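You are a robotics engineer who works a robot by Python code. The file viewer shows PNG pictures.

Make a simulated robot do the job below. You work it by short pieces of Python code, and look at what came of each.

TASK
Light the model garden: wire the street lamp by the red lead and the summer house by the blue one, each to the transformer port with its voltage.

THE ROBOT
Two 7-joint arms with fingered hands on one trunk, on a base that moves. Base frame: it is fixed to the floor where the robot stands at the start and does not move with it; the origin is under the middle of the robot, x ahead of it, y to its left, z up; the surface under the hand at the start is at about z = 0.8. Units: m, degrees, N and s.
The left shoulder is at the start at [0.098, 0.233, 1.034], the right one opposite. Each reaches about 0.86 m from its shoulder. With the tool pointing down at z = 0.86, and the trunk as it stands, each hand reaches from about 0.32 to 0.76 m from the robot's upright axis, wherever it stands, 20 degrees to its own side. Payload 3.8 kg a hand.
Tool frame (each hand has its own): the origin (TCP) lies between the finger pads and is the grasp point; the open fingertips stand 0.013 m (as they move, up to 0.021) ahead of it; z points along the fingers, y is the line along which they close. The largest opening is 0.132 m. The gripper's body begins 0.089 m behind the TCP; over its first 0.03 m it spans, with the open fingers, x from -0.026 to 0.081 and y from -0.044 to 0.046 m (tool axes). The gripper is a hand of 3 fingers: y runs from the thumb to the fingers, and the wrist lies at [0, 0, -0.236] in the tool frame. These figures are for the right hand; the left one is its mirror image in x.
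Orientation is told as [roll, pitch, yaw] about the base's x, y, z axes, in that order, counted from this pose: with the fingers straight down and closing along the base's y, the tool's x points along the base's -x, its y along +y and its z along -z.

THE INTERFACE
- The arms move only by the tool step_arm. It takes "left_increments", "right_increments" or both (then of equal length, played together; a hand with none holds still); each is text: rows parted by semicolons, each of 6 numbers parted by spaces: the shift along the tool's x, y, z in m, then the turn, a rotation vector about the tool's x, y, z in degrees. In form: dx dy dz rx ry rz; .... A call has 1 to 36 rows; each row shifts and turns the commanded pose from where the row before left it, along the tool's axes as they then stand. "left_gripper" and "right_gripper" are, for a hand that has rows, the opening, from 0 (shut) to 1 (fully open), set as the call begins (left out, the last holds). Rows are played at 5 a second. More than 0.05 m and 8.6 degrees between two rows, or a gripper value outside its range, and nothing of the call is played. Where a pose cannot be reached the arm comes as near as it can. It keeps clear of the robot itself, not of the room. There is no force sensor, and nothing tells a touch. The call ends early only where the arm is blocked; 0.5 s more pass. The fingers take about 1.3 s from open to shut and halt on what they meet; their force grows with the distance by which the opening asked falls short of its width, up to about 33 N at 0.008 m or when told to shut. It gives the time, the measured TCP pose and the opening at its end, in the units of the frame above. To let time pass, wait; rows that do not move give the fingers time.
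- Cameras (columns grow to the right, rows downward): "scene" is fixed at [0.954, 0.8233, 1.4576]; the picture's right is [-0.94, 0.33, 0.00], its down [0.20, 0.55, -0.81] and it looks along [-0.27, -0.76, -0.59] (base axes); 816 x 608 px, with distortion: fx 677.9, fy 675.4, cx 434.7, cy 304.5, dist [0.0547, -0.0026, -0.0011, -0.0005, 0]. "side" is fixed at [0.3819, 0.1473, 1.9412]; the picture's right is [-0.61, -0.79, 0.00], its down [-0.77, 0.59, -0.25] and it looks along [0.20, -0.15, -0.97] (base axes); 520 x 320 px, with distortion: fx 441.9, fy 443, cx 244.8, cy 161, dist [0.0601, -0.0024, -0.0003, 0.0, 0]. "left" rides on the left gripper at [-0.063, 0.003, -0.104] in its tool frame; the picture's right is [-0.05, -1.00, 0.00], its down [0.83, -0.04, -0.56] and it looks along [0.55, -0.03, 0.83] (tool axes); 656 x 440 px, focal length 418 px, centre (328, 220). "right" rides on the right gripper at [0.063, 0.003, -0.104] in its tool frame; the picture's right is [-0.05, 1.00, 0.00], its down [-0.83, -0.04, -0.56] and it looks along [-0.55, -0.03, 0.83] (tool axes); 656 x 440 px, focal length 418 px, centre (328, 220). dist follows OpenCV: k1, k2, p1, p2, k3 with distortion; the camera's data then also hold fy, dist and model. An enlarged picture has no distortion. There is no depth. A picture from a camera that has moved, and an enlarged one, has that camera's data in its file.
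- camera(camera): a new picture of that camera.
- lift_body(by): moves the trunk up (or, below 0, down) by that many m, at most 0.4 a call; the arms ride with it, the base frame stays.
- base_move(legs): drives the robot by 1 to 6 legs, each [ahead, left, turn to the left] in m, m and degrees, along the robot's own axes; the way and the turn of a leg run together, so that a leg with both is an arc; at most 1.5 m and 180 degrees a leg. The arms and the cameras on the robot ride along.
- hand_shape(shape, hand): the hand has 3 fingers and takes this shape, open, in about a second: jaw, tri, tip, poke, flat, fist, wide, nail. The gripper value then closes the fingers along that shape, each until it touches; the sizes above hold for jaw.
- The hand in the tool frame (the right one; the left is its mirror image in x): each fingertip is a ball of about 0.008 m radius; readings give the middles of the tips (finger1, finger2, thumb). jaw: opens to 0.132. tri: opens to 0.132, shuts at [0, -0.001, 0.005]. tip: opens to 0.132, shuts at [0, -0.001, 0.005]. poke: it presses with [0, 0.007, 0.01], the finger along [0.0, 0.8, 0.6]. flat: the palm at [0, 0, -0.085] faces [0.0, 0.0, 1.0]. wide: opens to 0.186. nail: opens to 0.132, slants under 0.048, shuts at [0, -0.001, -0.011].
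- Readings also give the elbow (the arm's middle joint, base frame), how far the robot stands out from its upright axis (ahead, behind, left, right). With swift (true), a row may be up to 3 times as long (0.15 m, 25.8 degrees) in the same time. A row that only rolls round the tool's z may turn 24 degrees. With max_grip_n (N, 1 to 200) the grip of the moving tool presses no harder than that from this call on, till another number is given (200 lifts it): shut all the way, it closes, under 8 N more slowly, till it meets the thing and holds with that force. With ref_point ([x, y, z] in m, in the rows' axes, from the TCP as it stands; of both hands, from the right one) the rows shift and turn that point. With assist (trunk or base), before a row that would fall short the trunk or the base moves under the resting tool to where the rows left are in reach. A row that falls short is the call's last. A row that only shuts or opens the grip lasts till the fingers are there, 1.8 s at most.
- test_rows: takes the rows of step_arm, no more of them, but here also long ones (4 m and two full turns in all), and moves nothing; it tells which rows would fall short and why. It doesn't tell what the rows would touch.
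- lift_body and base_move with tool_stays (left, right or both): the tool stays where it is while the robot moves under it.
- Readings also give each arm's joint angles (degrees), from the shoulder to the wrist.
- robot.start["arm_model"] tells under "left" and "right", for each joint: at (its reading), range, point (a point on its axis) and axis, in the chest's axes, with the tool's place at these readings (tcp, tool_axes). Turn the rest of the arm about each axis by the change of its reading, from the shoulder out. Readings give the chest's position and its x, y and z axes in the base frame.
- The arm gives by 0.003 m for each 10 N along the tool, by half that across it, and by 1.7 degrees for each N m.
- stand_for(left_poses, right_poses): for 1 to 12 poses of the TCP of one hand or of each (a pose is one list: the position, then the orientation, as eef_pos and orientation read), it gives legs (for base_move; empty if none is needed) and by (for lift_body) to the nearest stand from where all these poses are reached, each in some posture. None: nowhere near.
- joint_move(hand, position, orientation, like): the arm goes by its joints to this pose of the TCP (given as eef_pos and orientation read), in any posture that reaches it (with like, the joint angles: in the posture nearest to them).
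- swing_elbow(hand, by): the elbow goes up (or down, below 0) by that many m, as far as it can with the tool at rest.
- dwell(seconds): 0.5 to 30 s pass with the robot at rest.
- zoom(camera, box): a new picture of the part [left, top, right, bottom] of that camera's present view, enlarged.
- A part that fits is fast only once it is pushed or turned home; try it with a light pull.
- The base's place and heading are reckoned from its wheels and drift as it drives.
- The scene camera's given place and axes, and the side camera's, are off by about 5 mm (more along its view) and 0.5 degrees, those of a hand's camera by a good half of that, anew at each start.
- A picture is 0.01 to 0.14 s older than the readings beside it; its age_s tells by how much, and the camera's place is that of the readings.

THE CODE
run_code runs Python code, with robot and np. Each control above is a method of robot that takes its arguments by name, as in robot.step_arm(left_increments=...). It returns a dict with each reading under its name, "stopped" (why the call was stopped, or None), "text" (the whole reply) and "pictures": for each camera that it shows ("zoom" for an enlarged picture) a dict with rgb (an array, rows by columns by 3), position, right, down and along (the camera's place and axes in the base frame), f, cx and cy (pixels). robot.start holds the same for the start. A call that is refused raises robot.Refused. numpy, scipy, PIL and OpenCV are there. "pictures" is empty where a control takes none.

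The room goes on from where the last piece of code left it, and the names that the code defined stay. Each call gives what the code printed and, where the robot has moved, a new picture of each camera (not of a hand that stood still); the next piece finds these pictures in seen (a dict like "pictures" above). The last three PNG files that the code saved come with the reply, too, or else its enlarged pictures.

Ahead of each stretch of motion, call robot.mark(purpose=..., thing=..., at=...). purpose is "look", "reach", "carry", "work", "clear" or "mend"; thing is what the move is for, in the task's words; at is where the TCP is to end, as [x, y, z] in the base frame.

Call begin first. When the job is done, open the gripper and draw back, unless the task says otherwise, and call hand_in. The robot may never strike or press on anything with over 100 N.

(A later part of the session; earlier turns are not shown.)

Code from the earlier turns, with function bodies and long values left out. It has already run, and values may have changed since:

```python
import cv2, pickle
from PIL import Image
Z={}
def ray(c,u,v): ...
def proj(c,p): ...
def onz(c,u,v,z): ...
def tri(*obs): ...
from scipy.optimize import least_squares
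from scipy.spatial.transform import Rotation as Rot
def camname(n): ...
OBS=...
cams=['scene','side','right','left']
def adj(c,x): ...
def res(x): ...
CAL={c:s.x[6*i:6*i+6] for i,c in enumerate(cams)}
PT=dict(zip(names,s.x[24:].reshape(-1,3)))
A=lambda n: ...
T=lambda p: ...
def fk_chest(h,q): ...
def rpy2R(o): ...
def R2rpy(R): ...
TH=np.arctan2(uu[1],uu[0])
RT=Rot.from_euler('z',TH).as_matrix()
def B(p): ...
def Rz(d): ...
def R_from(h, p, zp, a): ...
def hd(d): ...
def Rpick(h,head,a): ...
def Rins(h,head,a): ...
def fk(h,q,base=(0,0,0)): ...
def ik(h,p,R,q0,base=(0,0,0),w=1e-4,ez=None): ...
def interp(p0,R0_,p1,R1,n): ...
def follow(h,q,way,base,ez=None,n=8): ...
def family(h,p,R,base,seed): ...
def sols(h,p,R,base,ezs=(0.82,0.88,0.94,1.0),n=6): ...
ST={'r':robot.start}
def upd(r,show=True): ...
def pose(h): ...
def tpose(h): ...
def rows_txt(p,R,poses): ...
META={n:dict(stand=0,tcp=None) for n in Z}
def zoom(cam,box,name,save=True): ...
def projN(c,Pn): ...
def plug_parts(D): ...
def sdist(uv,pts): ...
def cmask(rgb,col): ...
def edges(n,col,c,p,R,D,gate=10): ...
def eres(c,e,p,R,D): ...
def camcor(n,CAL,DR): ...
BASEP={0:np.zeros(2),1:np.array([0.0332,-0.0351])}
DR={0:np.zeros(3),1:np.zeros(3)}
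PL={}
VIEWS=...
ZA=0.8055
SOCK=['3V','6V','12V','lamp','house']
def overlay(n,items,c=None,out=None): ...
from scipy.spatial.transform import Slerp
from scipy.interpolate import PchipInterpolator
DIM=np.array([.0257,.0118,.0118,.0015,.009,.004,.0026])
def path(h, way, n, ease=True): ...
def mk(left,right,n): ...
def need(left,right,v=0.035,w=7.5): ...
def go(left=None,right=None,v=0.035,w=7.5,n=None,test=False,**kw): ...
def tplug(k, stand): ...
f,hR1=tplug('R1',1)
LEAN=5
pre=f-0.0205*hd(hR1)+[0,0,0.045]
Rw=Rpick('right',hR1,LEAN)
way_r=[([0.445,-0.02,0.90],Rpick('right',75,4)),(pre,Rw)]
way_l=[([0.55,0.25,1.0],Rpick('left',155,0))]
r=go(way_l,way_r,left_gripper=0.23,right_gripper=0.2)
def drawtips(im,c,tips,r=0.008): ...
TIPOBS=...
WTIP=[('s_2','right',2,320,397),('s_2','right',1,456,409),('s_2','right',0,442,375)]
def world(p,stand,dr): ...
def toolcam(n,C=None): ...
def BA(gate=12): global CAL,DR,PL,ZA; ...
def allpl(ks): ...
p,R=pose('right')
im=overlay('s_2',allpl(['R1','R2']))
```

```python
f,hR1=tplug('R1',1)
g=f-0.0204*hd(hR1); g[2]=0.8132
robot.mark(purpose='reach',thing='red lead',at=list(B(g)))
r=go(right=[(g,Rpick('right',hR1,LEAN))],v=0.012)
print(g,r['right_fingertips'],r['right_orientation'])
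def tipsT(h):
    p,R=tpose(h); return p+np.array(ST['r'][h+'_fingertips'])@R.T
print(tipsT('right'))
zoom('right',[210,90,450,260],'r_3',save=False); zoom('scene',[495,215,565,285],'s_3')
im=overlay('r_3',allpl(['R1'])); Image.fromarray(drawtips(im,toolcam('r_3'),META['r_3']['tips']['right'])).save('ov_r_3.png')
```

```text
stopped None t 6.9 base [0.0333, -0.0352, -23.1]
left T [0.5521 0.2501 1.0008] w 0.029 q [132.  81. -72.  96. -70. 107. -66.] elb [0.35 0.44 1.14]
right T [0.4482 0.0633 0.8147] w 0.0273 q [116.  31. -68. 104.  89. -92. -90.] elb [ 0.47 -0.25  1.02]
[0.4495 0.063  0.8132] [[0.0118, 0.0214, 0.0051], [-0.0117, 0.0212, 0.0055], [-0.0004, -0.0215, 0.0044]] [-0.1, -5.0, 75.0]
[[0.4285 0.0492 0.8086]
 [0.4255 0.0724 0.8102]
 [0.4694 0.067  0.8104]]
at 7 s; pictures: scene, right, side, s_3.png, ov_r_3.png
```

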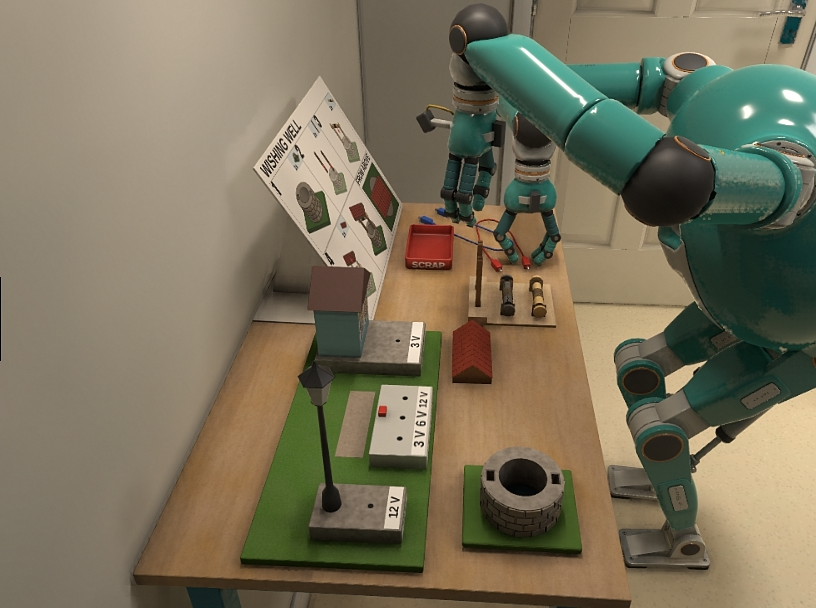

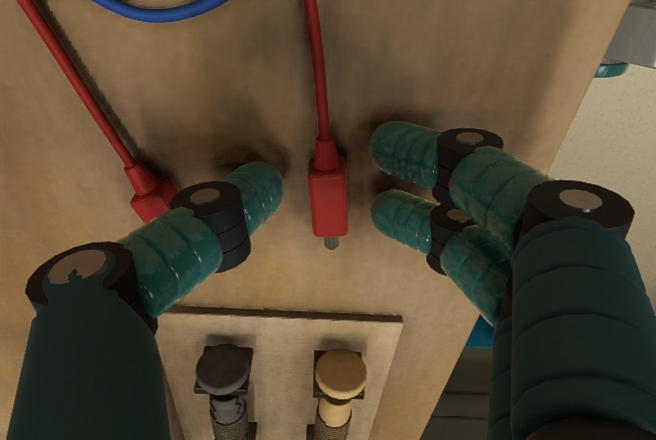

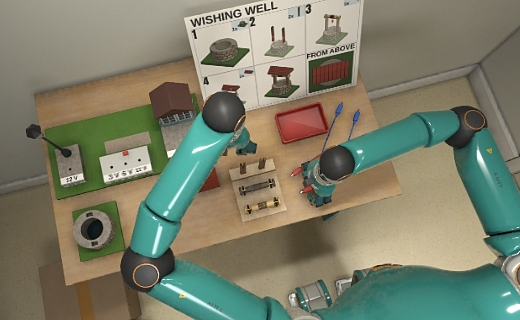

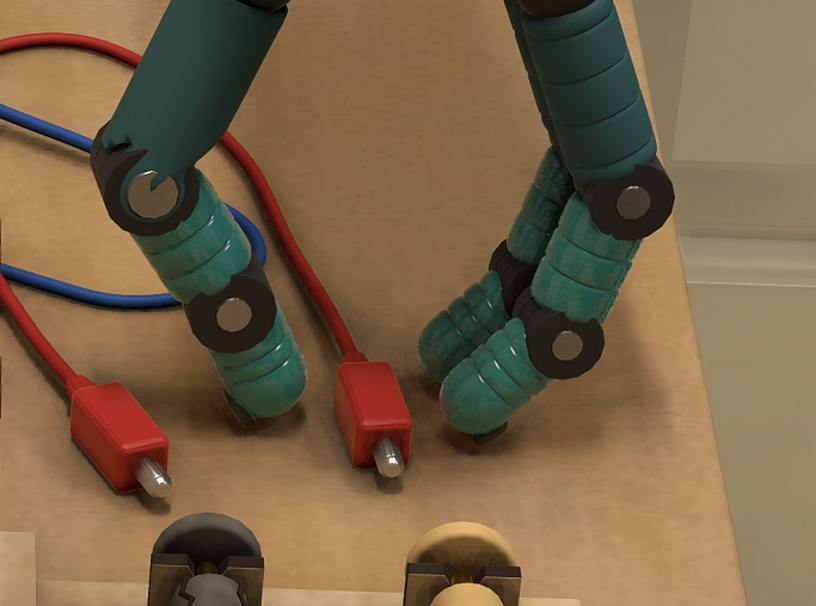

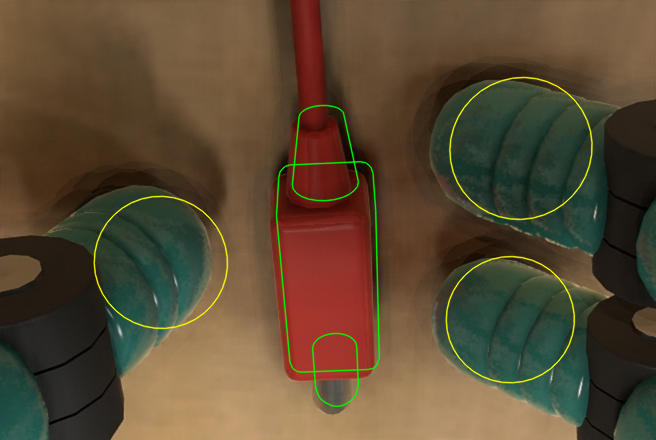

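```python
r2=robot.camera(camera='right')
print(r2.keys()); print(r2['text'])
c=r2['pictures']['right']; print(c['position'],Z['r_3']['position'],ST['r']['pictures']['right']['position'],ST['r']['right_eef_pos'])
for n in('right','r_blue2','r_1','r_2','r_3'):
    c=Z[n];p,R=META[n]['tcp']; print(n,R.T@(c['position']-p),R.T@c['along'],R.T@c['right'])
for n in('left','l_1','l_2'):
    c=Z[n];p,R=META[n]['tcp']; print(n,R.T@(c['position']-p),R.T@c['along'],R.T@c['right'])
```

```text
dict_keys(['stopped', 'text', 'taken', 'pictures'])
taken
Traceback (most recent call last):
  File "code21", line 4, in <module>
    c=r2['pictures']['right']; print(c['position'],Z['r_3']['position'],ST['r']['pictures']['right']['position'],ST['r']['right_eef_pos'])
                                                                        ~~~~~~~~~~~~~~~~~~~^^^^^^^^^
KeyError: 'right'
at 7 s; pictures: none, as the robot has not moved
```

```python
print(c['position'],Z['r_3']['position'],seen['right']['position'],ST['r']['right_eef_pos'],ST['r']['pictures'].keys())
for n in('right','r_blue2','r_1','r_2','r_3'):
    c=Z[n];p,R=META[n]['tcp']; print(n,R.T@(c['position']-p),R.T@c['along'],R.T@c['right'])
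for n in('left','l_1','l_2'):
    c=Z[n];p,R=META[n]['tcp']; print(n,R.T@(c['position']-p),R.T@c['along'],R.T@c['right'])
```

```text
[ 0.4172 -0.1845  0.9136] [ 0.4172 -0.1845  0.9136] [ 0.4172 -0.1845  0.9136] [0.4375, -0.116, 0.8147] dict_keys([])
right [ 0.0613  0.0034 -0.1034] [-0.5555 -0.0282  0.8311] [-0.0515  0.9987 -0.0005]
r_blue2 [ 0.0613  0.0034 -0.1034] [-0.5555 -0.0282  0.8311] [-0.0515  0.9987 -0.0005]
r_1 [ 0.064   0.0025 -0.1056] [-0.5544 -0.0316  0.8316] [-0.0527  0.9987  0.0029]
r_2 [ 0.0628  0.0034 -0.1064] [-0.5541 -0.0288  0.832 ] [-0.0511  0.9987  0.0005]
r_3 [ 0.0625  0.0017 -0.1048] [-0.5547 -0.0275  0.8316] [-0.0509  0.9988 -0.001 ]
left [-0.0635  0.0031 -0.1041] [ 0.5537 -0.0301  0.8322] [-0.0534 -0.9986 -0.0006]
l_1 [-0.0634  0.0036 -0.1031] [ 0.5551 -0.0279  0.8313] [-0.0494 -0.9988 -0.0006]
l_2 [-0.0631  0.0025 -0.1038] [ 0.5539 -0.0277  0.8322] [-0.0516 -0.9987  0.0011]
at 7 s; pictures: none, as the robot has not moved
```

```python
def orth(c):
    M=np.column_stack([c['right'],c['down'],c['along']]); return Rot.from_matrix(M)
NOM={}
for h,ns,x in(('right',['right','r_1','r_2','r_3'],.063),('left',['left','l_1','l_2'],-.063)):
    NOM[h]=(np.array([x,.003,-.104]),Rot.concatenate([Rot.from_matrix(META[n]['tcp'][1].T)*orth(Z[n]) for n in ns]).mean().as_matrix())
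def handpose(n):
    h=camname(n); p,R=META[n]['tcp']; c=Z[n]
    R2=orth(c).as_matrix()@NOM[h][1].T; Rm=Rot.from_matrix([R,R2]).mean().as_matrix()
    return (p+c['position']-Rm@NOM[h][0])/2,Rm
def pkey(n): return (camname(n),)+tuple(META[n]['tcp'][0])
HP={}; NP={}
def toolcam(n,C=None):
    C=C or CAL; h=camname(n); c=dict(Z[n]); p,M=NOM[h]; x=C[h]
    c['position']=p+M@x[:3]; M=M@Rot.from_rotvec(x[3:]).as_matrix()
    c['right'],c['down'],c['along']=M.T; return c
def camcor(n,C=None,dr=None,npz=None,reck=False):
    C=C or CAL; dr=dr or DR; npz=NP if npz is None else npz; h=camname(n)
    if h not in('left','right'): return adj(Z[n],C[h])
    k=pkey(n)
    if k not in HP: HP[k]=handpose(n)
    p,R=HP[k]; p=p+npz.get(k,0); c=toolcam(n,C)
    if not reck: st=META[n]['stand']; p=world(p,st,dr); R=Rz(np.degrees(dr[st][2]))@R
    c['position']=p+R@c['position']
    for a in('right','down','along'): c[a]=R@c[a]
    return c
def BA(gate=12,nfev=10):
    global CAL,DR,PL,ZA,NP
    E={(k,n):edges(n,k[0],camcor(n),np.r_[PL[k][:2],ZA],Rz(np.degrees(PL[k][2])),DIM,gate) for k in VIEWS for n in VIEWS[k]}
    E={k:e[::max(1,len(e)//60)] for k,e in E.items() if len(e)>10}
    keys=sorted({pkey(n) for k,n in E if camname(n) in('left','right')}|{pkey(n) for k in SOCK for n,u,v in OBS[k] if camname(n) in('left','right')})
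    nd=len(DR)-1; npl=len(PL)
    def un(x):
        C={c:x[6*i:6*i+6] for i,c in enumerate(cams)}; i=24
        dr={0:np.zeros(3)}; dr.update({k+1:x[i+3*k:i+3*k+3] for k in range(nd)}); i+=3*nd
        pl=dict(zip(PL,x[i:i+3*npl].reshape(-1,3))); i+=3*npl
        nz=dict(zip(keys,x[i:i+3*len(keys)].reshape(-1,3))); i+=3*len(keys)
        return C,dr,pl,nz,x[i],x[i+1:].reshape(-1,3)
    def res(x):
        C,dr,pl,nz,za,X=un(x); r=[]; cc={}
        def cam(n):
            if n not in cc: cc[n]=camcor(n,C,dr,nz)
            return cc[n]
        for (k,n),e in E.items():
            v=eres(cam(n),e,np.r_[pl[k][:2],za],Rz(np.degrees(pl[k][2])),DIM)/0.0002
            r+=list(np.sign(v)*np.sqrt(2*(np.sqrt(1+v*v)-1))*np.sqrt(10/len(e)))
        for k,p in zip(SOCK,X):
            for n,u,v in OBS[k]:
                c=cam(n); r+=list((proj(c,p)-[u,v])/c['f']*np.linalg.norm(p-c['position'])/0.0003)
        r+=list((X[:,2]-X[:,2].mean())/0.0003)
        for n,h,i,u,v in TIPOBS:
            c=toolcam(n,C); p=META[n]['tips'][h][i]; r+=list((proj(c,p)-[u,v])/c['f']*np.linalg.norm(p-c['position'])/0.0006)
        for n,nh,i,u,v in WTIP:
            h=camname(nh); p,R=HP[pkey(nh)]; p=world(p+nz[pkey(nh)]+R@META[nh]['tips'][h][i],META[nh]['stand'],dr); c=cam(n)
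            r+=list((proj(c,p)-[u,v])/c['f']*np.linalg.norm(p-c['position'])/0.0007)
        for c in cams:
            s=1 if c in('scene','side') else .55
            r+=list(C[c][:3]/(0.004*s))+list(C[c][3:]/np.radians(.4*s))
        for k in range(nd): r+=list(dr[k+1]/[.003,.003,.006]/(1 if k==0 else 5))
        for k in keys: r+=list(nz[k]/0.0006)
        return np.array(r)
    x0=np.r_[np.concatenate([CAL[c] for c in cams]),np.concatenate([DR[k+1] for k in range(nd)]),np.concatenate([PL[k] for k in PL]),np.concatenate([NP.get(k,np.zeros(3)) for k in keys]),ZA,np.concatenate([PT[k] for k in SOCK])]
    s=least_squares(res,x0,x_scale=1e-3,max_nfev=nfev)
    CAL,DR,PL,NP,ZA,X=un(s.x)
    for k,p in zip(SOCK,X): PT[k]=p
    print('cost',round(s.cost,1),'ZA',round(ZA,4),'DR',DR)
    return E
VIEWS['R1']+=['r_3','s_3']; VIEWS['R2']+=['s_3']
WTIP=[('s_2','r_2',2,320,397),('s_2','r_2',1,456,409),('s_2','r_2',0,442,375),('s_3','r_3',2,266,377),('s_3','r_3',1,480,396),('s_3','r_3',0,457,343)]
for g in(25,10): E=BA(g)
for c in cams: print(c,CAL[c][:3],np.degrees(CAL[c][3:]))
print(NP)
for k in PL: print(k,tplug(k,1))
p,R=HP[pkey('r_3')]; p=p+NP[pkey('r_3')]; print('TCP',RT.T@p)
tp=(p+META['r_3']['tips']['right']@R.T)@RT; f,hR1=tplug('R1',1); print('tips in plug frame',(tp-f)@Rz(hR1))
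im=overlay('r_3',allpl(['R1'])); Image.fromarray(drawtips(im,toolcam('r_3'),META['r_3']['tips']['right'])).save('ov_r_3.png')
im=overlay('s_3',allpl(['R1','R2'])); Image.fromarray(drawtips(im,camcor('s_3'),[world(RT@t,1,DR) for t in tp])).save('ov_s_3.png')
```

```text
cost 111.3 ZA 0.8045 DR {0: array([0., 0., 0.]), 1: array([-0.0001,  0.0002, -0.006 ])}
cost 111.1 ZA 0.8045 DR {0: array([0., 0., 0.]), 1: array([-0.0001,  0.0002, -0.0059])}
scene [-0.003   0.0038 -0.0002] [-0.5643  0.3116 -0.0519]
side [-0.0051 -0.0003  0.0118] [ 0.199   0.3452 -0.0715]
right [ 0.0009  0.0025 -0.0047] [-0.0296 -0.3015  0.0896]
left [-0.001  -0.0004  0.0002] [ 0.061  -0.1934 -0.1247]
{('left', np.float64(0.5046), np.float64(0.0447), np.float64(0.9871)): array([0.0005, 0.0005, 0.    ]), ('left', np.float64(0.515), np.float64(-0.1892), np.float64(0.9877)): array([-0.    , -0.0004, -0.0001]), ('left', np.float64(0.6062), np.float64(0.016), np.float64(1.0005)): array([0.0004, 0.001 , 0.0001]), ('right', np.float64(0.2858), np.float64(-0.3939), np.float64(1.0206)): array([-0.0004, -0.0004,  0.0005]), ('right', np.float64(0.3711), np.float64(-0.2335), np.float64(1.022)): array([-0.0003, -0.0006,  0.0002]), ('right', np.float64(0.4375), np.float64(-0.116), np.float64(0.8147)): array([-0.0001, -0.0006, -0.0001]), ('right', np.float64(0.4399), np.float64(-0.1189), np.float64(0.8495)): array([ 0.0001,  0.0005, -0.0009])}
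R1 (array([0.4462, 0.0836, 0.8045]), np.float64(97.81887696931898))
R2 (array([0.4966, 0.0951, 0.8045]), np.float64(113.36510327161871))
B1 (array([ 0.6186, -0.1247,  0.8045]), np.float64(-35.4914221312521))
B2 (array([ 0.6507, -0.0867,  0.8045]), np.float64(-39.64936808976089))
TCP [0.4489 0.0631 0.815 ]
tips in plug frame [[-0.032   0.0216  0.0044]
 [-0.0086  0.0214  0.006 ]
 [-0.0199 -0.0213  0.0062]]
at 7 s; pictures: ov_r_3.png, ov_s_3.png
```

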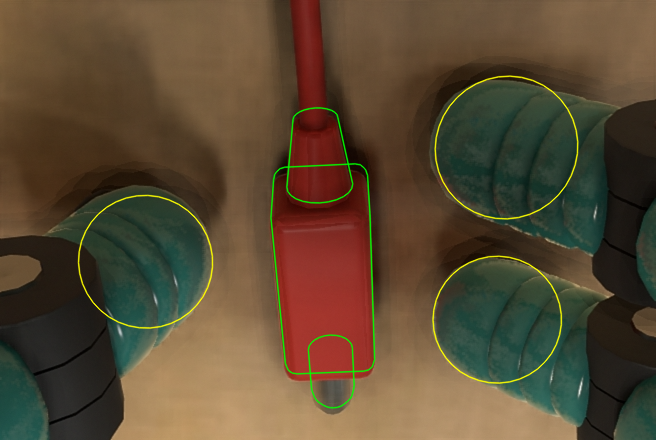

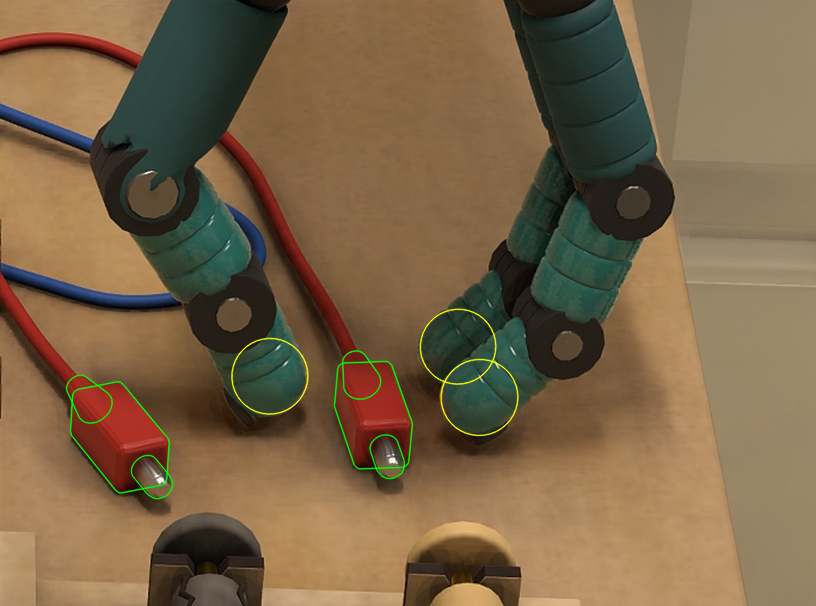

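```python
CMD={}
p,R=HP[pkey('r_3')]; CMD['right']=(p+NP[pkey('r_3')],R)
p,R=HP[pkey('l_2b')]; CMD['left']=(p+NP[pkey('l_2b')],R)
def cpose(h):
    p,R=CMD[h]; return RT.T@p,RT.T@R
def path(h,way,n,ease=True):
    p0,Rr=cpose(h); ps=np.array([p0]+[np.array(w[0],float) for w in way]); Rs=Rot.from_matrix([Rr]+[w[1] for w in way])
    seg=[max(np.linalg.norm(ps[i+1]-ps[i])/0.04,np.degrees((Rs[i+1]*Rs[i].inv()).magnitude())/8,1e-3) for i in range(len(way))]
    s=np.r_[0,np.cumsum(seg)]; t=np.linspace(0,1,n+1)[1:]
    if ease: t=0.6*t+0.4*(3*t*t-2*t**3)
    t=np.clip(t*s[-1],0,s[-1]); f=PchipInterpolator(s,ps); sl=Slerp(s,Rs)
    return [(RT@f(x),RT@sl(x).as_matrix()) for x in t]
def mk(left,right,n):
    return {h+'_increments':rows_txt(*CMD[h],path(h,w,n)) for h,w in(('left',left),('right',right)) if w is not None}
def need(left,right,v=0.035,w=7.5):
    for n in range(1,37):
        ok=True
        for t in mk(left,right,n).values():
            a=np.array([[float(x) for x in r.split()] for r in t.split(';')])
            ok&=np.linalg.norm(a[:,:3],axis=1).max()<=v and np.linalg.norm(a[:,3:],axis=1).max()<=w
        if ok: return n
    raise Exception('too long')
def go(left=None,right=None,v=0.035,w=7.5,n=None,test=False,**kw):
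    n=max(n or 1,need(left,right,v,w)); k=mk(left,right,n)
    if test:
        r=robot.test_rows(**k); print(n,r['text']); return r
    r=robot.step_arm(**k,**kw); ST['r']=r
    print('rows',n,'stopped',r['stopped'],'t',r['time_s'])
    for h,way in(('left',left),('right',right)):
        if way is None: continue
        CMD[h]=(RT@np.array(way[-1][0],float),RT@way[-1][1]); p,R=pose(h)
        print(h,'T',RT.T@p,'read-cmd mm',(RT.T@(p-CMD[h][0])*1000).round(1),'deg',np.degrees(RT.T@Rot.from_matrix(R@CMD[h][1].T).as_rotvec()).round(1),'w',r[h+'_width'],'q',np.round(r[h+'_joint angles']),'elb',(RT.T@np.array(r[h+'_elbow'])).round(2)); print('   tips',r[h+'_fingertips'])
    return r
def shift(h,d): 
    p,R=cpose(h); return [(p+np.array(d,float),R)]
r=go(right=shift('right',[0,0,-0.0027]))
im=Z['r_3']['rgb'].copy()
for u,v in edges('r_3','R',camcor('r_3'),*allpl(['R1'])[0],DIM,20): cv2.circle(im,(int(u),int(v)),1,(0,255,0))
Image.fromarray(im).save('edg.png')
zoom('scene',[495,215,565,285],'s_4');zoom('right',[210,90,450,260],'r_4')
```

```text
rows 1 stopped None t 7.3
right T [0.4478 0.0637 0.8143] read-cmd mm [-1.1  0.6  2. ] deg [-0.   0.1 -0. ] w 0.0273 q [116.  31. -68. 104.  89. -92. -90.] elb [ 0.46 -0.25  1.02]
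   tips [[0.0128, 0.0196, 0.0044], [-0.0117, 0.0212, 0.0055], [-0.0004, -0.0215, 0.0044]]
at 7 s; pictures: scene, side, edg.png, s_4.png, r_4.png
```

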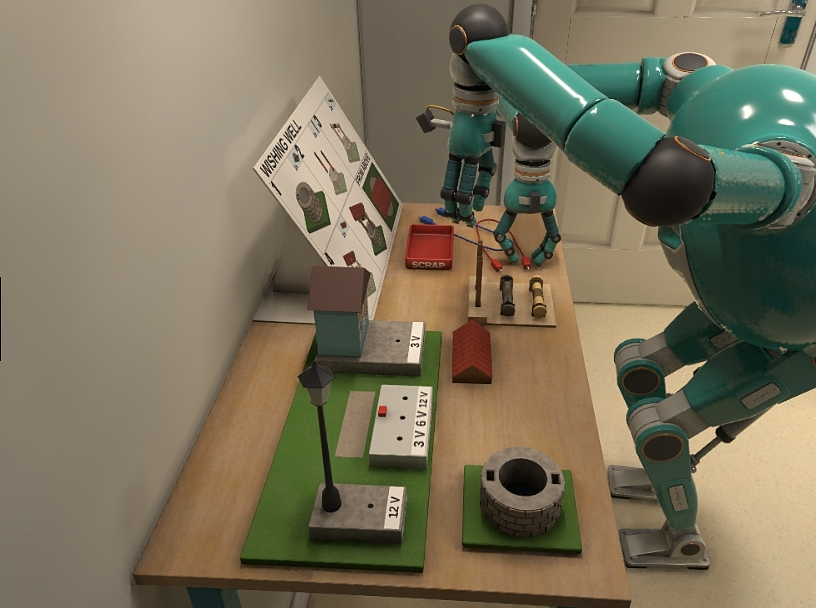

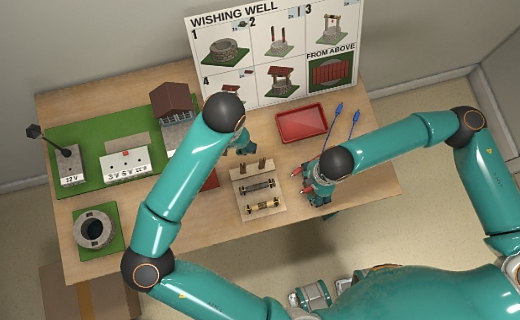

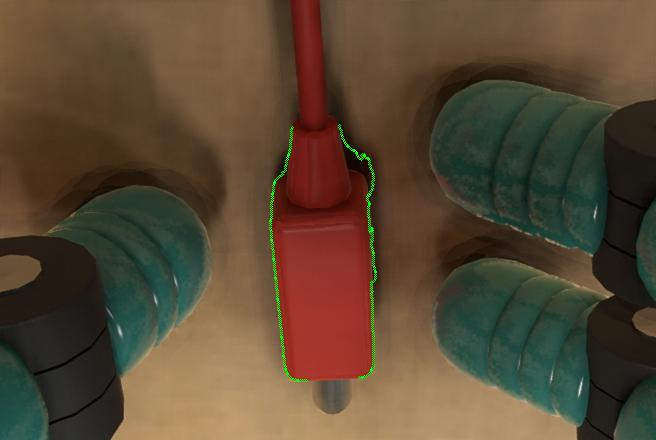

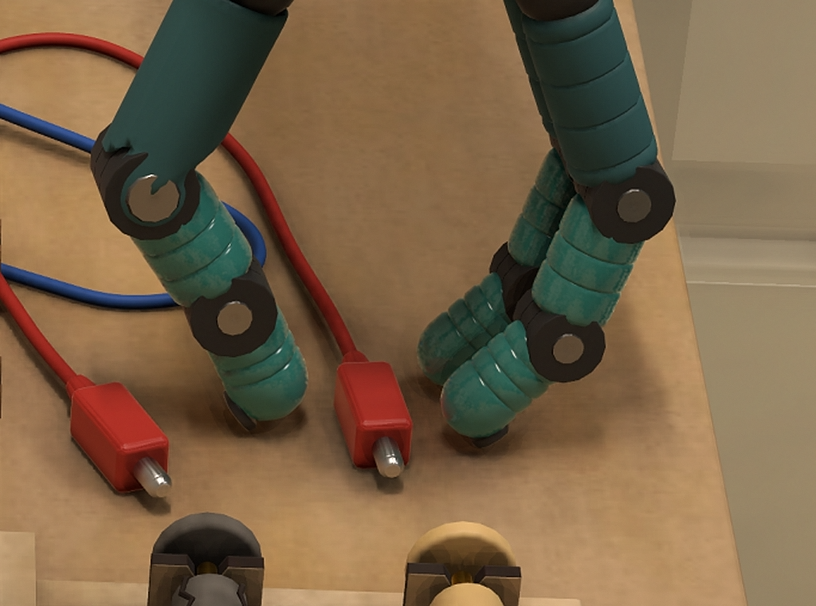

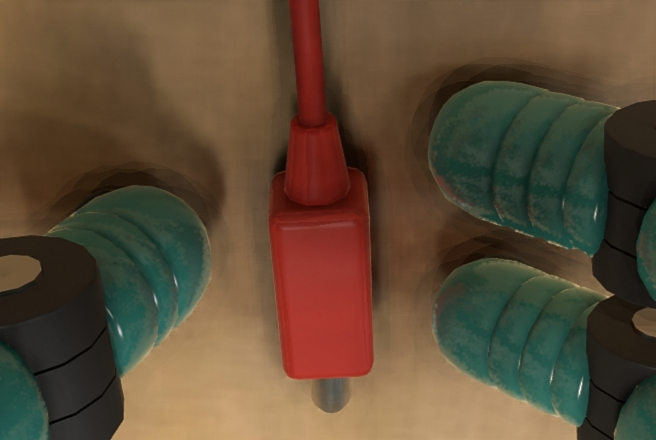

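```python
r=go(right=shift('right',[0,0,0.0005]),right_gripper=0.0,max_grip_n=18)
zoom('scene',[495,215,565,285],'s_5');zoom('right',[210,90,450,260],'r_5')
```

```text
rows 1 stopped None t 8.8
right T [0.4471 0.0631 0.8163] read-cmd mm [-1.8  0.   3.5] deg [ 0.1  0.2 -0.1] w 0.0102 q [116.  30. -68. 104.  89. -92. -89.] elb [ 0.46 -0.25  1.02]
   tips [[0.0124, 0.0129, 0.0051], [-0.0122, 0.0144, 0.0062], [0.0003, -0.015, 0.0042]]
at 9 s; pictures: scene, right, side, s_5.png, r_5.png
```

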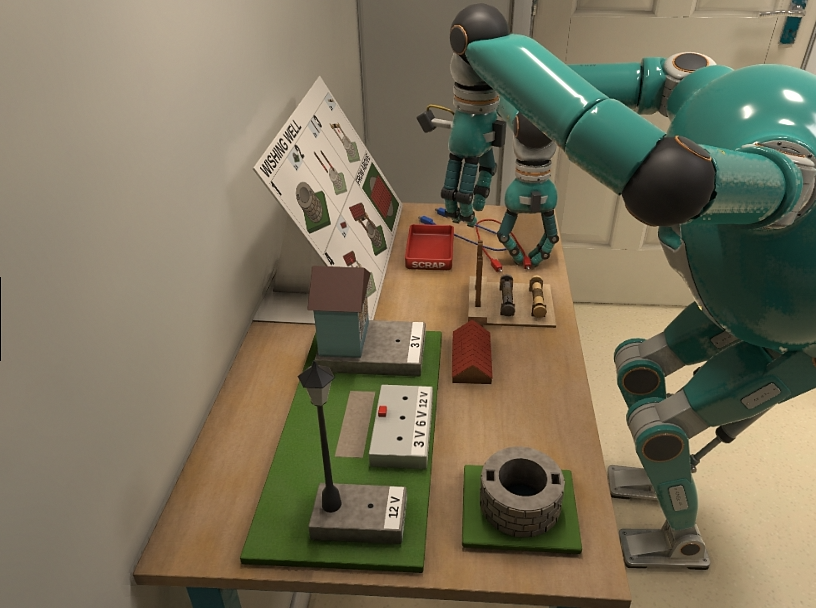

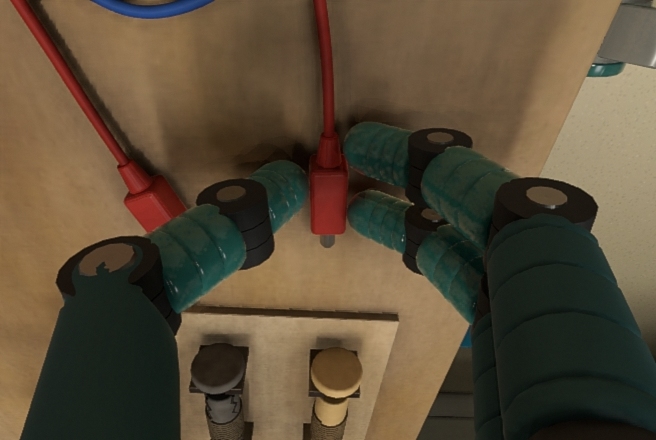

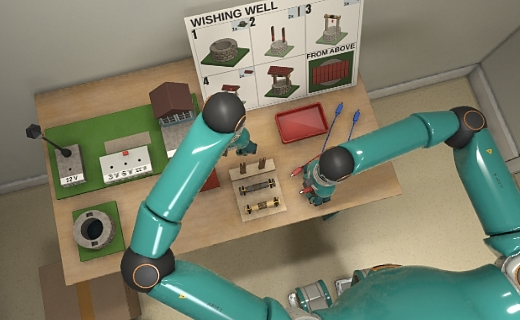

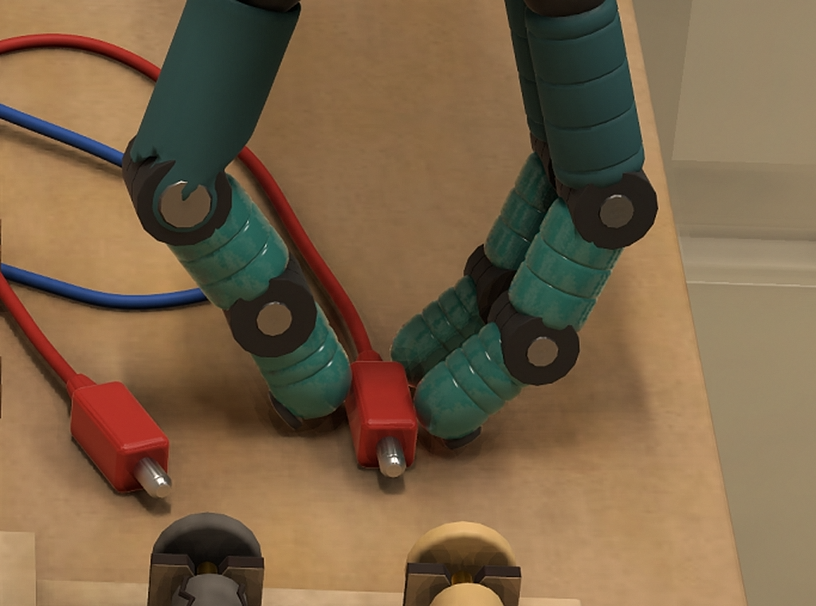

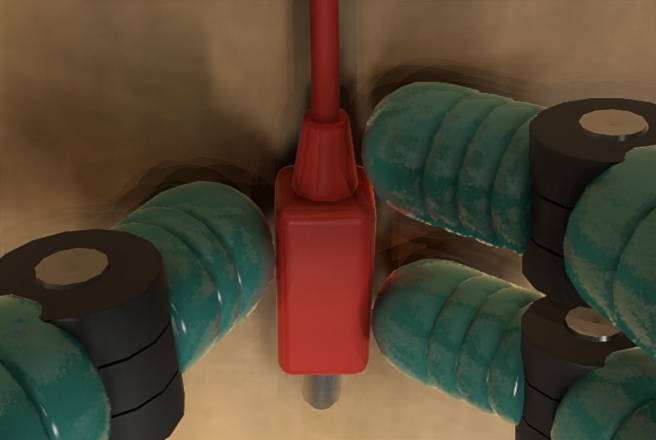

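```python
robot.mark(purpose='carry',thing='red lead',at=list(B([0.44,-0.22,0.86])))
r=go(right=shift('right',[0,-0.004,0.04]),v=0.012)
zoom('scene',[490,200,570,280],'s_6');zoom('right',[210,90,450,260],'r_6')
```

```text
rows 4 stopped None t 10.2
right T [0.4474 0.0584 0.8523] read-cmd mm [-1.5 -0.6 -0.5] deg [ 0.1  0.1 -0. ] w 0.0 q [119.  32. -65. 104.  93. -94. -89.] elb [ 0.46 -0.26  1.04]
   tips [[0.0121, 0.0046, 0.0045], [-0.012, 0.0064, 0.0047], [-0.0005, -0.0059, 0.0039]]
at 10 s; pictures: scene, right, side, s_6.png, r_6.png
```

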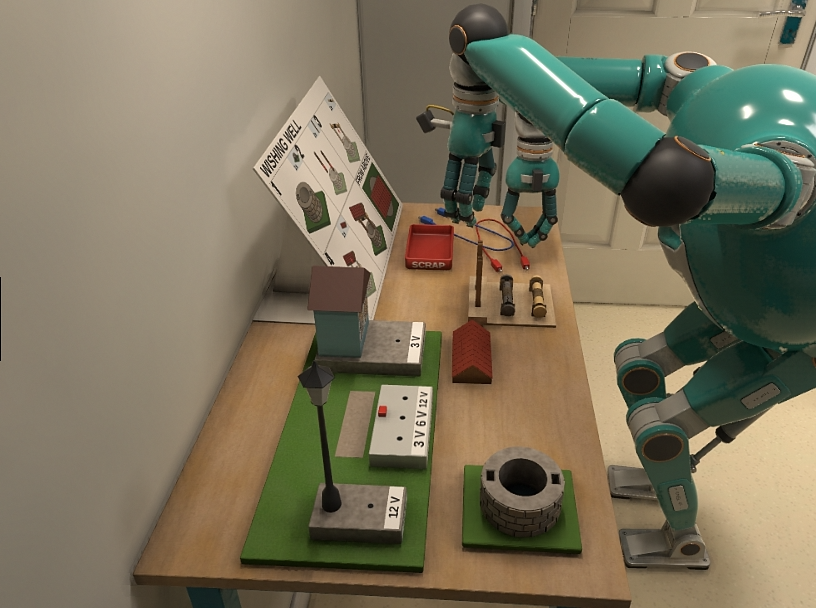

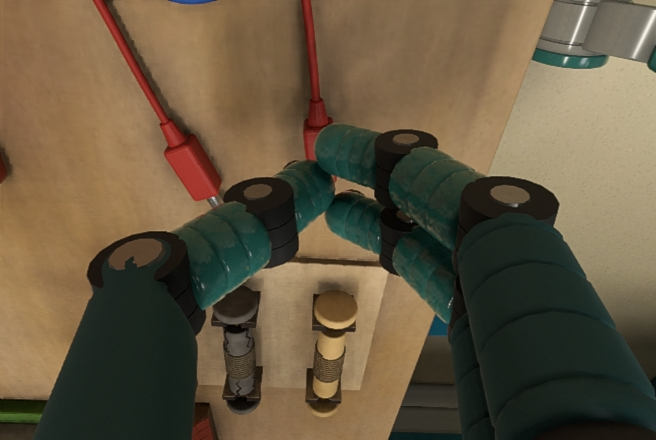

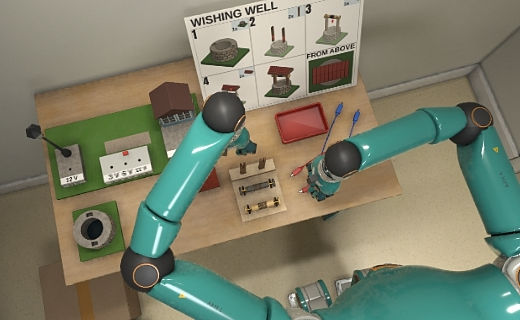

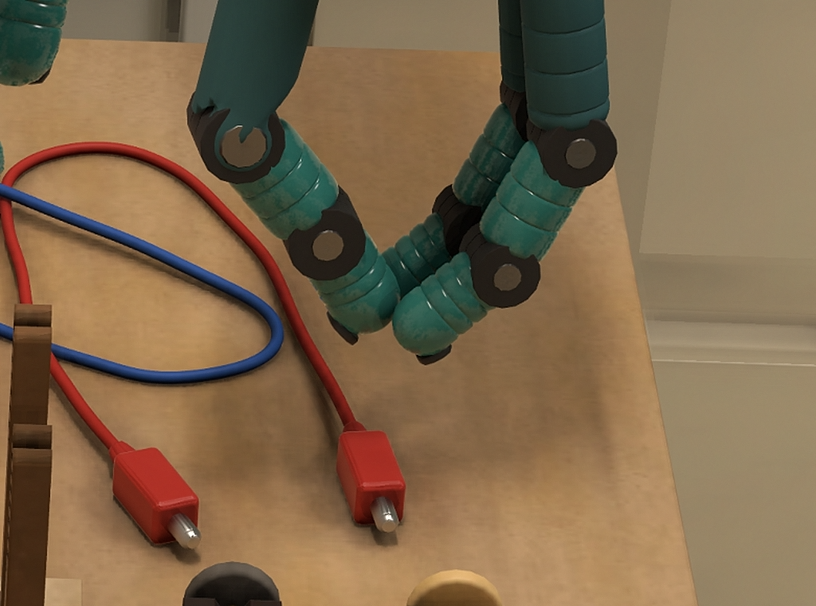

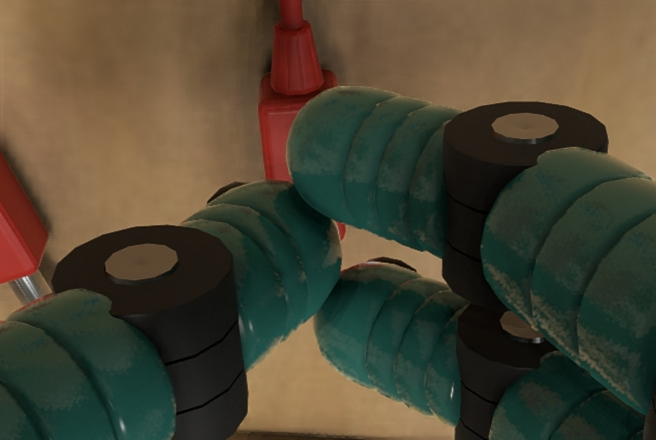

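```python
robot.mark(purpose='mend',thing='red lead',at=list(B([0.449,0.063,0.80])))
r=robot.hand_shape(shape='nail',hand='right'); ST['r']=r; print(r['text'])
p,R=cpose('right')
r=go(right=[(p+[0,0.002,-0.022],Rpick('right',hR1,3))],right_gripper=0.19,n=5)
zoom('scene',[495,205,575,285],'s_7');zoom('right',[190,90,470,300],'r_7')
```

```text
time_s: 11.1
left_eef_pos: [0.6052, 0.0163, 1.0013]
left_orientation: [-0.1, -0.2, -47.9]
left_width: 0.029
left_shape: jaw
left_fingertips: [[-0.0118, 0.0231, 0.0047], [0.0117, 0.0226, 0.0051], [-0.0002, -0.0234, 0.004]]
left_joint angles: [131.8, 81.0, -71.6, 96.4, -69.5, 107.0, -65.9]
left_elbow: [0.4905, 0.2746, 1.1395]
right_eef_pos: [0.4349, -0.1202, 0.8523]
right_orientation: [0.0, -5.1, 75.0]
right_width: 0.1317
right_shape: nail
right_fingertips: [[0.0118, 0.0667, 0.0084], [-0.0122, 0.0668, 0.0081], [0.0007, -0.0696, 0.0055]]
right_joint angles: [118.7, 31.7, -64.9, 104.4, 92.8, -94.5, -89.2]
right_elbow: [0.3281, -0.4162, 1.0366]
trunk travel left (down, up): [-0.325, 0.157]
robot x, y, heading: [0.0333, -0.0352, -23.1]
stands out: [0.591, 0.284, 0.53, 0.313]
chest position: [0.081, -0.053, 1.0242]
chest axes: [[0.7887, -0.3354, -0.5153], [0.3913, 0.9203, 0.0], [0.4742, -0.2016, 0.857]]
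rows 5 stopped None t 12.6
right T [0.4482 0.061  0.8307] read-cmd mm [-0.7 -0.  -0.1] deg [0.3 0.1 0.1] w 0.0513 q [118.  30. -67. 103.  91. -94. -89.] elb [ 0.46 -0.25  1.03]
   tips [[0.0117, 0.0271, -0.0106], [-0.0124, 0.0272, -0.0109], [0.0003, -0.04, -0.0008]]
at 13 s; pictures: scene, right, side, s_7.png, r_7.png
```

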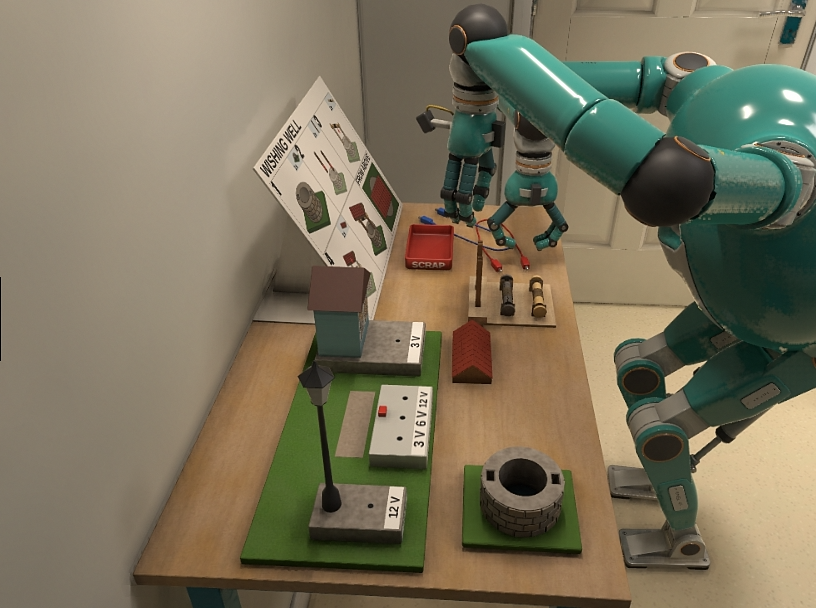

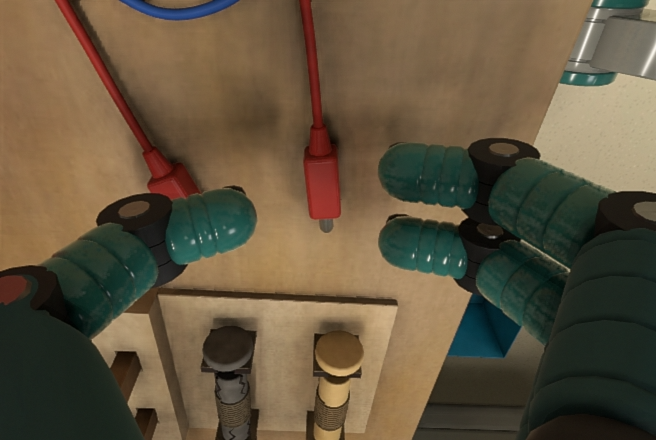

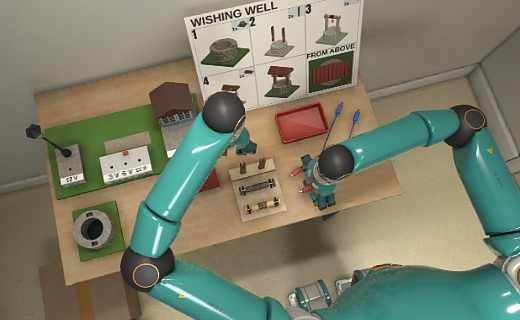

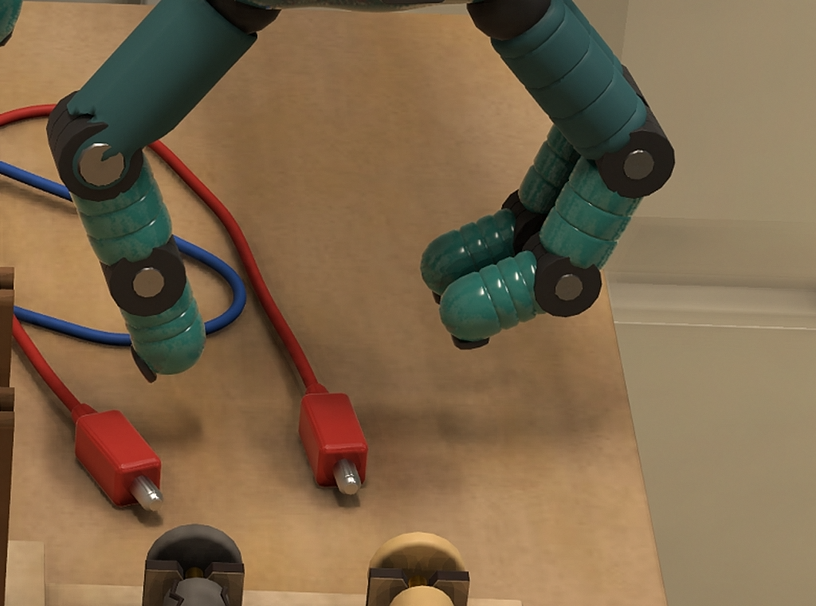

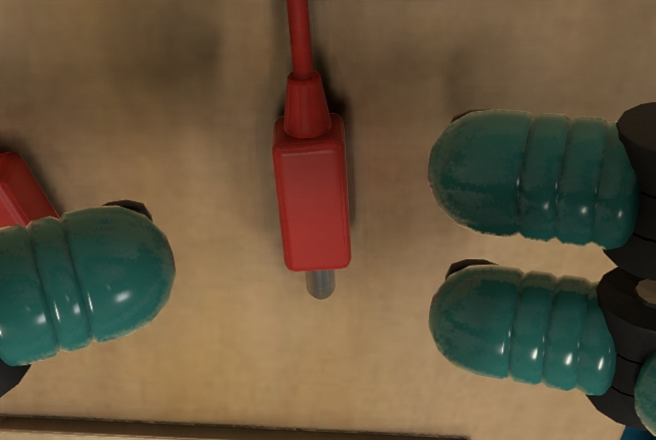

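```python
r=robot.dwell(seconds=0.5); ST['r']=r; print(r['right_width'],r['right_fingertips'],RT.T@np.array(r['right_eef_pos']))
zoom('scene',[495,205,575,285],'s_7');zoom('right',[190,90,470,300],'r_7')
Image.fromarray(drawtips(Z['r_7']['rgb'].copy(),toolcam('r_7'),META['r_7']['tips']['right'])).save('r_7.png')
```

```text
0.0256 [[0.0111, 0.0193, -0.0117], [-0.0124, 0.0182, -0.0105], [-0.0002, -0.0222, -0.0128]] [0.4484 0.0609 0.8304]
at 14 s; pictures: scene, right, side, s_7.png, r_7.png
```

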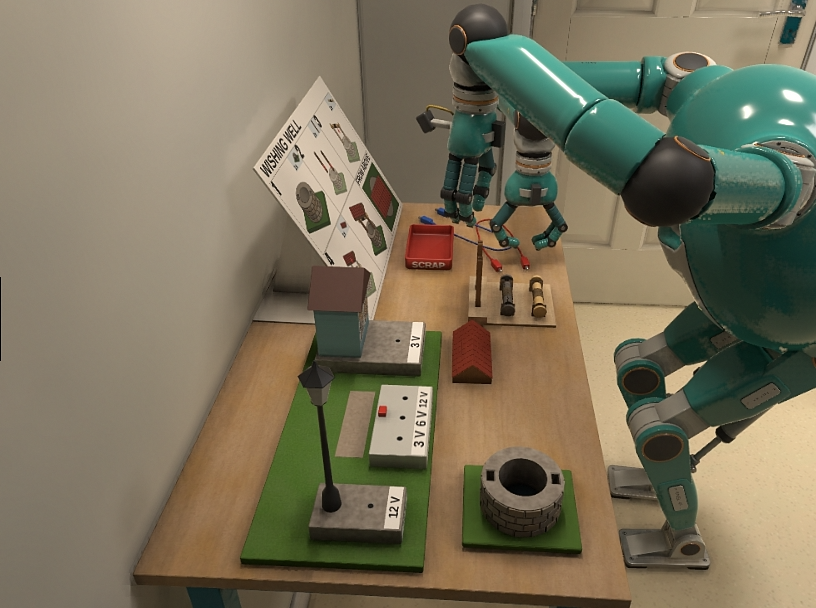

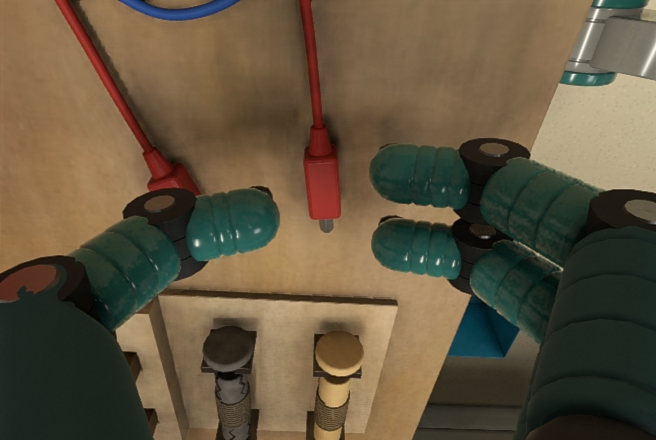

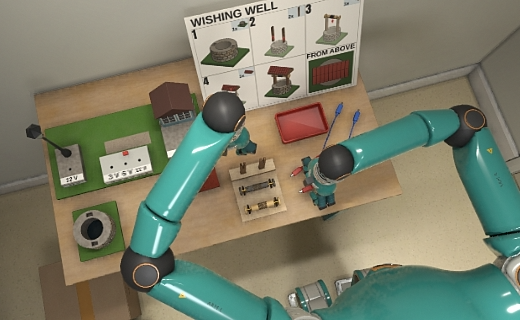

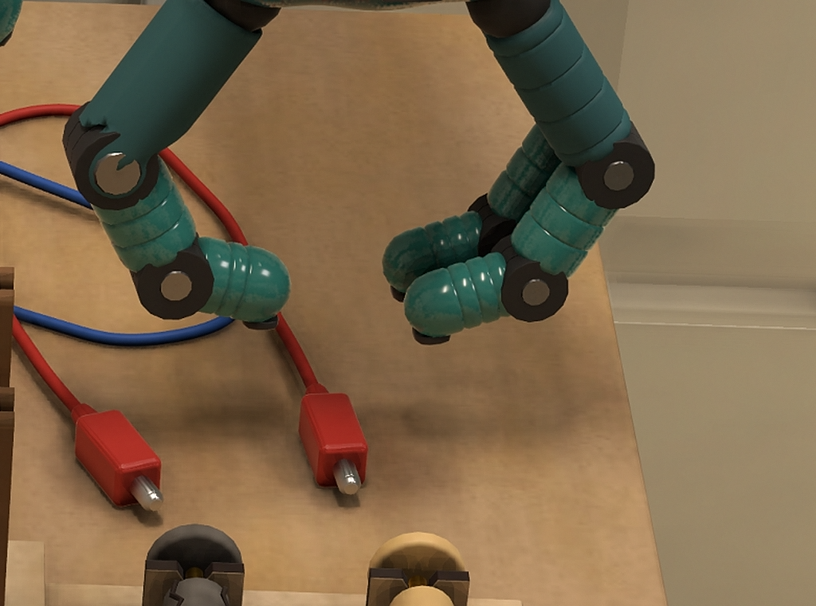

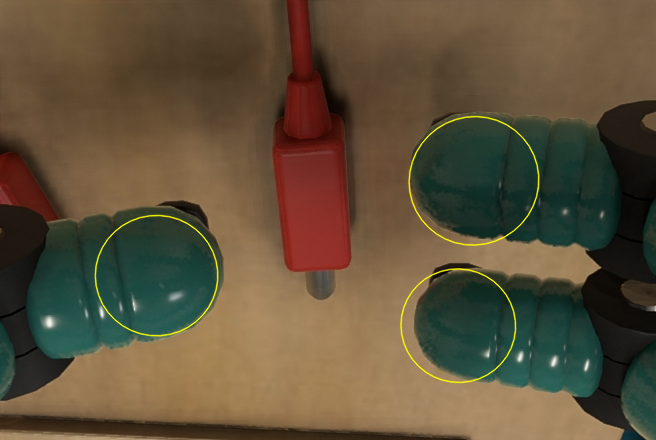

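```python
def cmask(rgb,col):
    f=cv2.GaussianBlur(rgb.astype(np.float32),(0,0),0.8); r,g,b=f[...,0],f[...,1],f[...,2]
    return ((r-g)-1.3*(g-b)>20) if col=='R' else (b-g>8)&(b>r)
def onplane(c,u,v,n,d):
    o,e=ray(c,u,v); return o+e*(d-o@n)/(e@n)
tc=toolcam('right')
for nm,u,v,x in[('thumb DIP',160,204,.0095),('f1 DIP',494,148,.0215),('f2 DIP',481,230,-.0025),('f1 PIP',641,211,.023),('thumb PIP',24,284,.012)]:
    print(nm,onplane(tc,u,v,np.array([1.,0,0]),x))
def scene_in_tool(n,h):
    c=dict(camcor(n)); p,R=CMD[h]; st=META[n]['stand']; p=world(p,st,DR); R=Rz(np.degrees(DR[st][2]))@R
    c['position']=R.T@(c['position']-p)
    for a in('right','down','along'): c[a]=R.T@c[a]
    return c
sc=scene_in_tool('s_7','right')
for nm,u,v,x in[('thumb DIP',175,286,-.0095),('f2 DIP',535,292,-.0215),('f2 PIP',619,175,-.023),('thumb PIP',117,173,-.012),('thumb ball',258,284,0),('f2 ball',439,303,-.012)]:
    print(nm,onplane(sc,u,v,np.array([1.,0,0]),x))
print('tri thumb ball',tri((sc,258,284),(toolcam('r_7'),160,271)),'f2',tri((sc,439,303),(toolcam('r_7'),471,325)),'f1',tri((sc,416,262),(toolcam('r_7'),475,177)))
# keep the old pose of R1 as R1old, fit the new
PL['R1n']=PL['R1'].copy(); VIEWS['R1n']=['r_7','s_7']; VIEWS['R2']+=['s_7']
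for g in(25,10,5): E=BA(g,6)
for c in cams: print(c,CAL[c][:3],np.degrees(CAL[c][3:]))
for k in PL: print(k,tplug(k,1))
p,R=HP[pkey('r_7')]; print('TCP',RT.T@(p+NP[pkey('r_7')]),'cmd',cpose('right')[0])
overlay('r_7',allpl(['R1n']));overlay('r_3',allpl(['R1']));overlay('s_7',allpl(['R1n','R2']))
```

```text
thumb DIP [ 0.0095 -0.0429 -0.0175]
f1 DIP [ 0.0215  0.0397 -0.0194]
f2 DIP [-0.0025  0.0405 -0.0184]
f1 PIP [ 0.023   0.0539 -0.05  ]
thumb PIP [ 0.012  -0.0577 -0.0496]
thumb DIP [-0.0095 -0.0432 -0.0167]
f2 DIP [-0.0215  0.0404 -0.018 ]
f2 PIP [-0.023   0.057  -0.0485]
thumb PIP [-0.012  -0.0589 -0.048 ]
thumb ball [ 0.     -0.0214 -0.0116]
f2 ball [-0.012  0.02  -0.011]
tri thumb ball (array([-0.0002, -0.0217, -0.0118]), [0.0003, 0.0003]) f2 (array([-0.012,  0.02 , -0.011]), [0.0, 0.0]) f1 (array([ 0.0111,  0.0194, -0.0104]), [0.0003, 0.0003])
cost 91.6 ZA 0.8054 DR {0: array([0., 0., 0.]), 1: array([-0.0004, -0.0002, -0.0046])}
cost 80.5 ZA 0.8054 DR {0: array([0., 0., 0.]), 1: array([-0.0004, -0.0002, -0.0045])}
cost 80.6 ZA 0.8054 DR {0: array([0., 0., 0.]), 1: array([-0.0004, -0.0002, -0.0045])}
scene [-0.0034  0.0011 -0.0024] [-0.5909  0.3506 -0.1011]
side [-0.0071  0.0009  0.0077] [ 0.127   0.2199 -0.1177]
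right [ 0.0006  0.0023 -0.0044] [-0.0363 -0.1762  0.1171]
left [-0.0008 -0.0006  0.0001] [-0.0209 -0.243  -0.1462]
R1 (array([0.4462, 0.0839, 0.8054]), np.float64(97.89903568600572))
R2 (array([0.4965, 0.0954, 0.8054]), np.float64(113.37750467517306))
B1 (array([ 0.6178, -0.1241,  0.8054]), np.float64(-35.54512841691398))
B2 (array([ 0.6498, -0.0862,  0.8054]), np.float64(-39.73084371870805))
R1n (array([0.4477, 0.0849, 0.8054]), np.float64(98.59409049309957))
TCP [0.4488 0.0605 0.8304] cmd [0.4489 0.0611 0.8308]
at 14 s; pictures: ov_r_7.png, ov_r_3.png, ov_s_7.png
```

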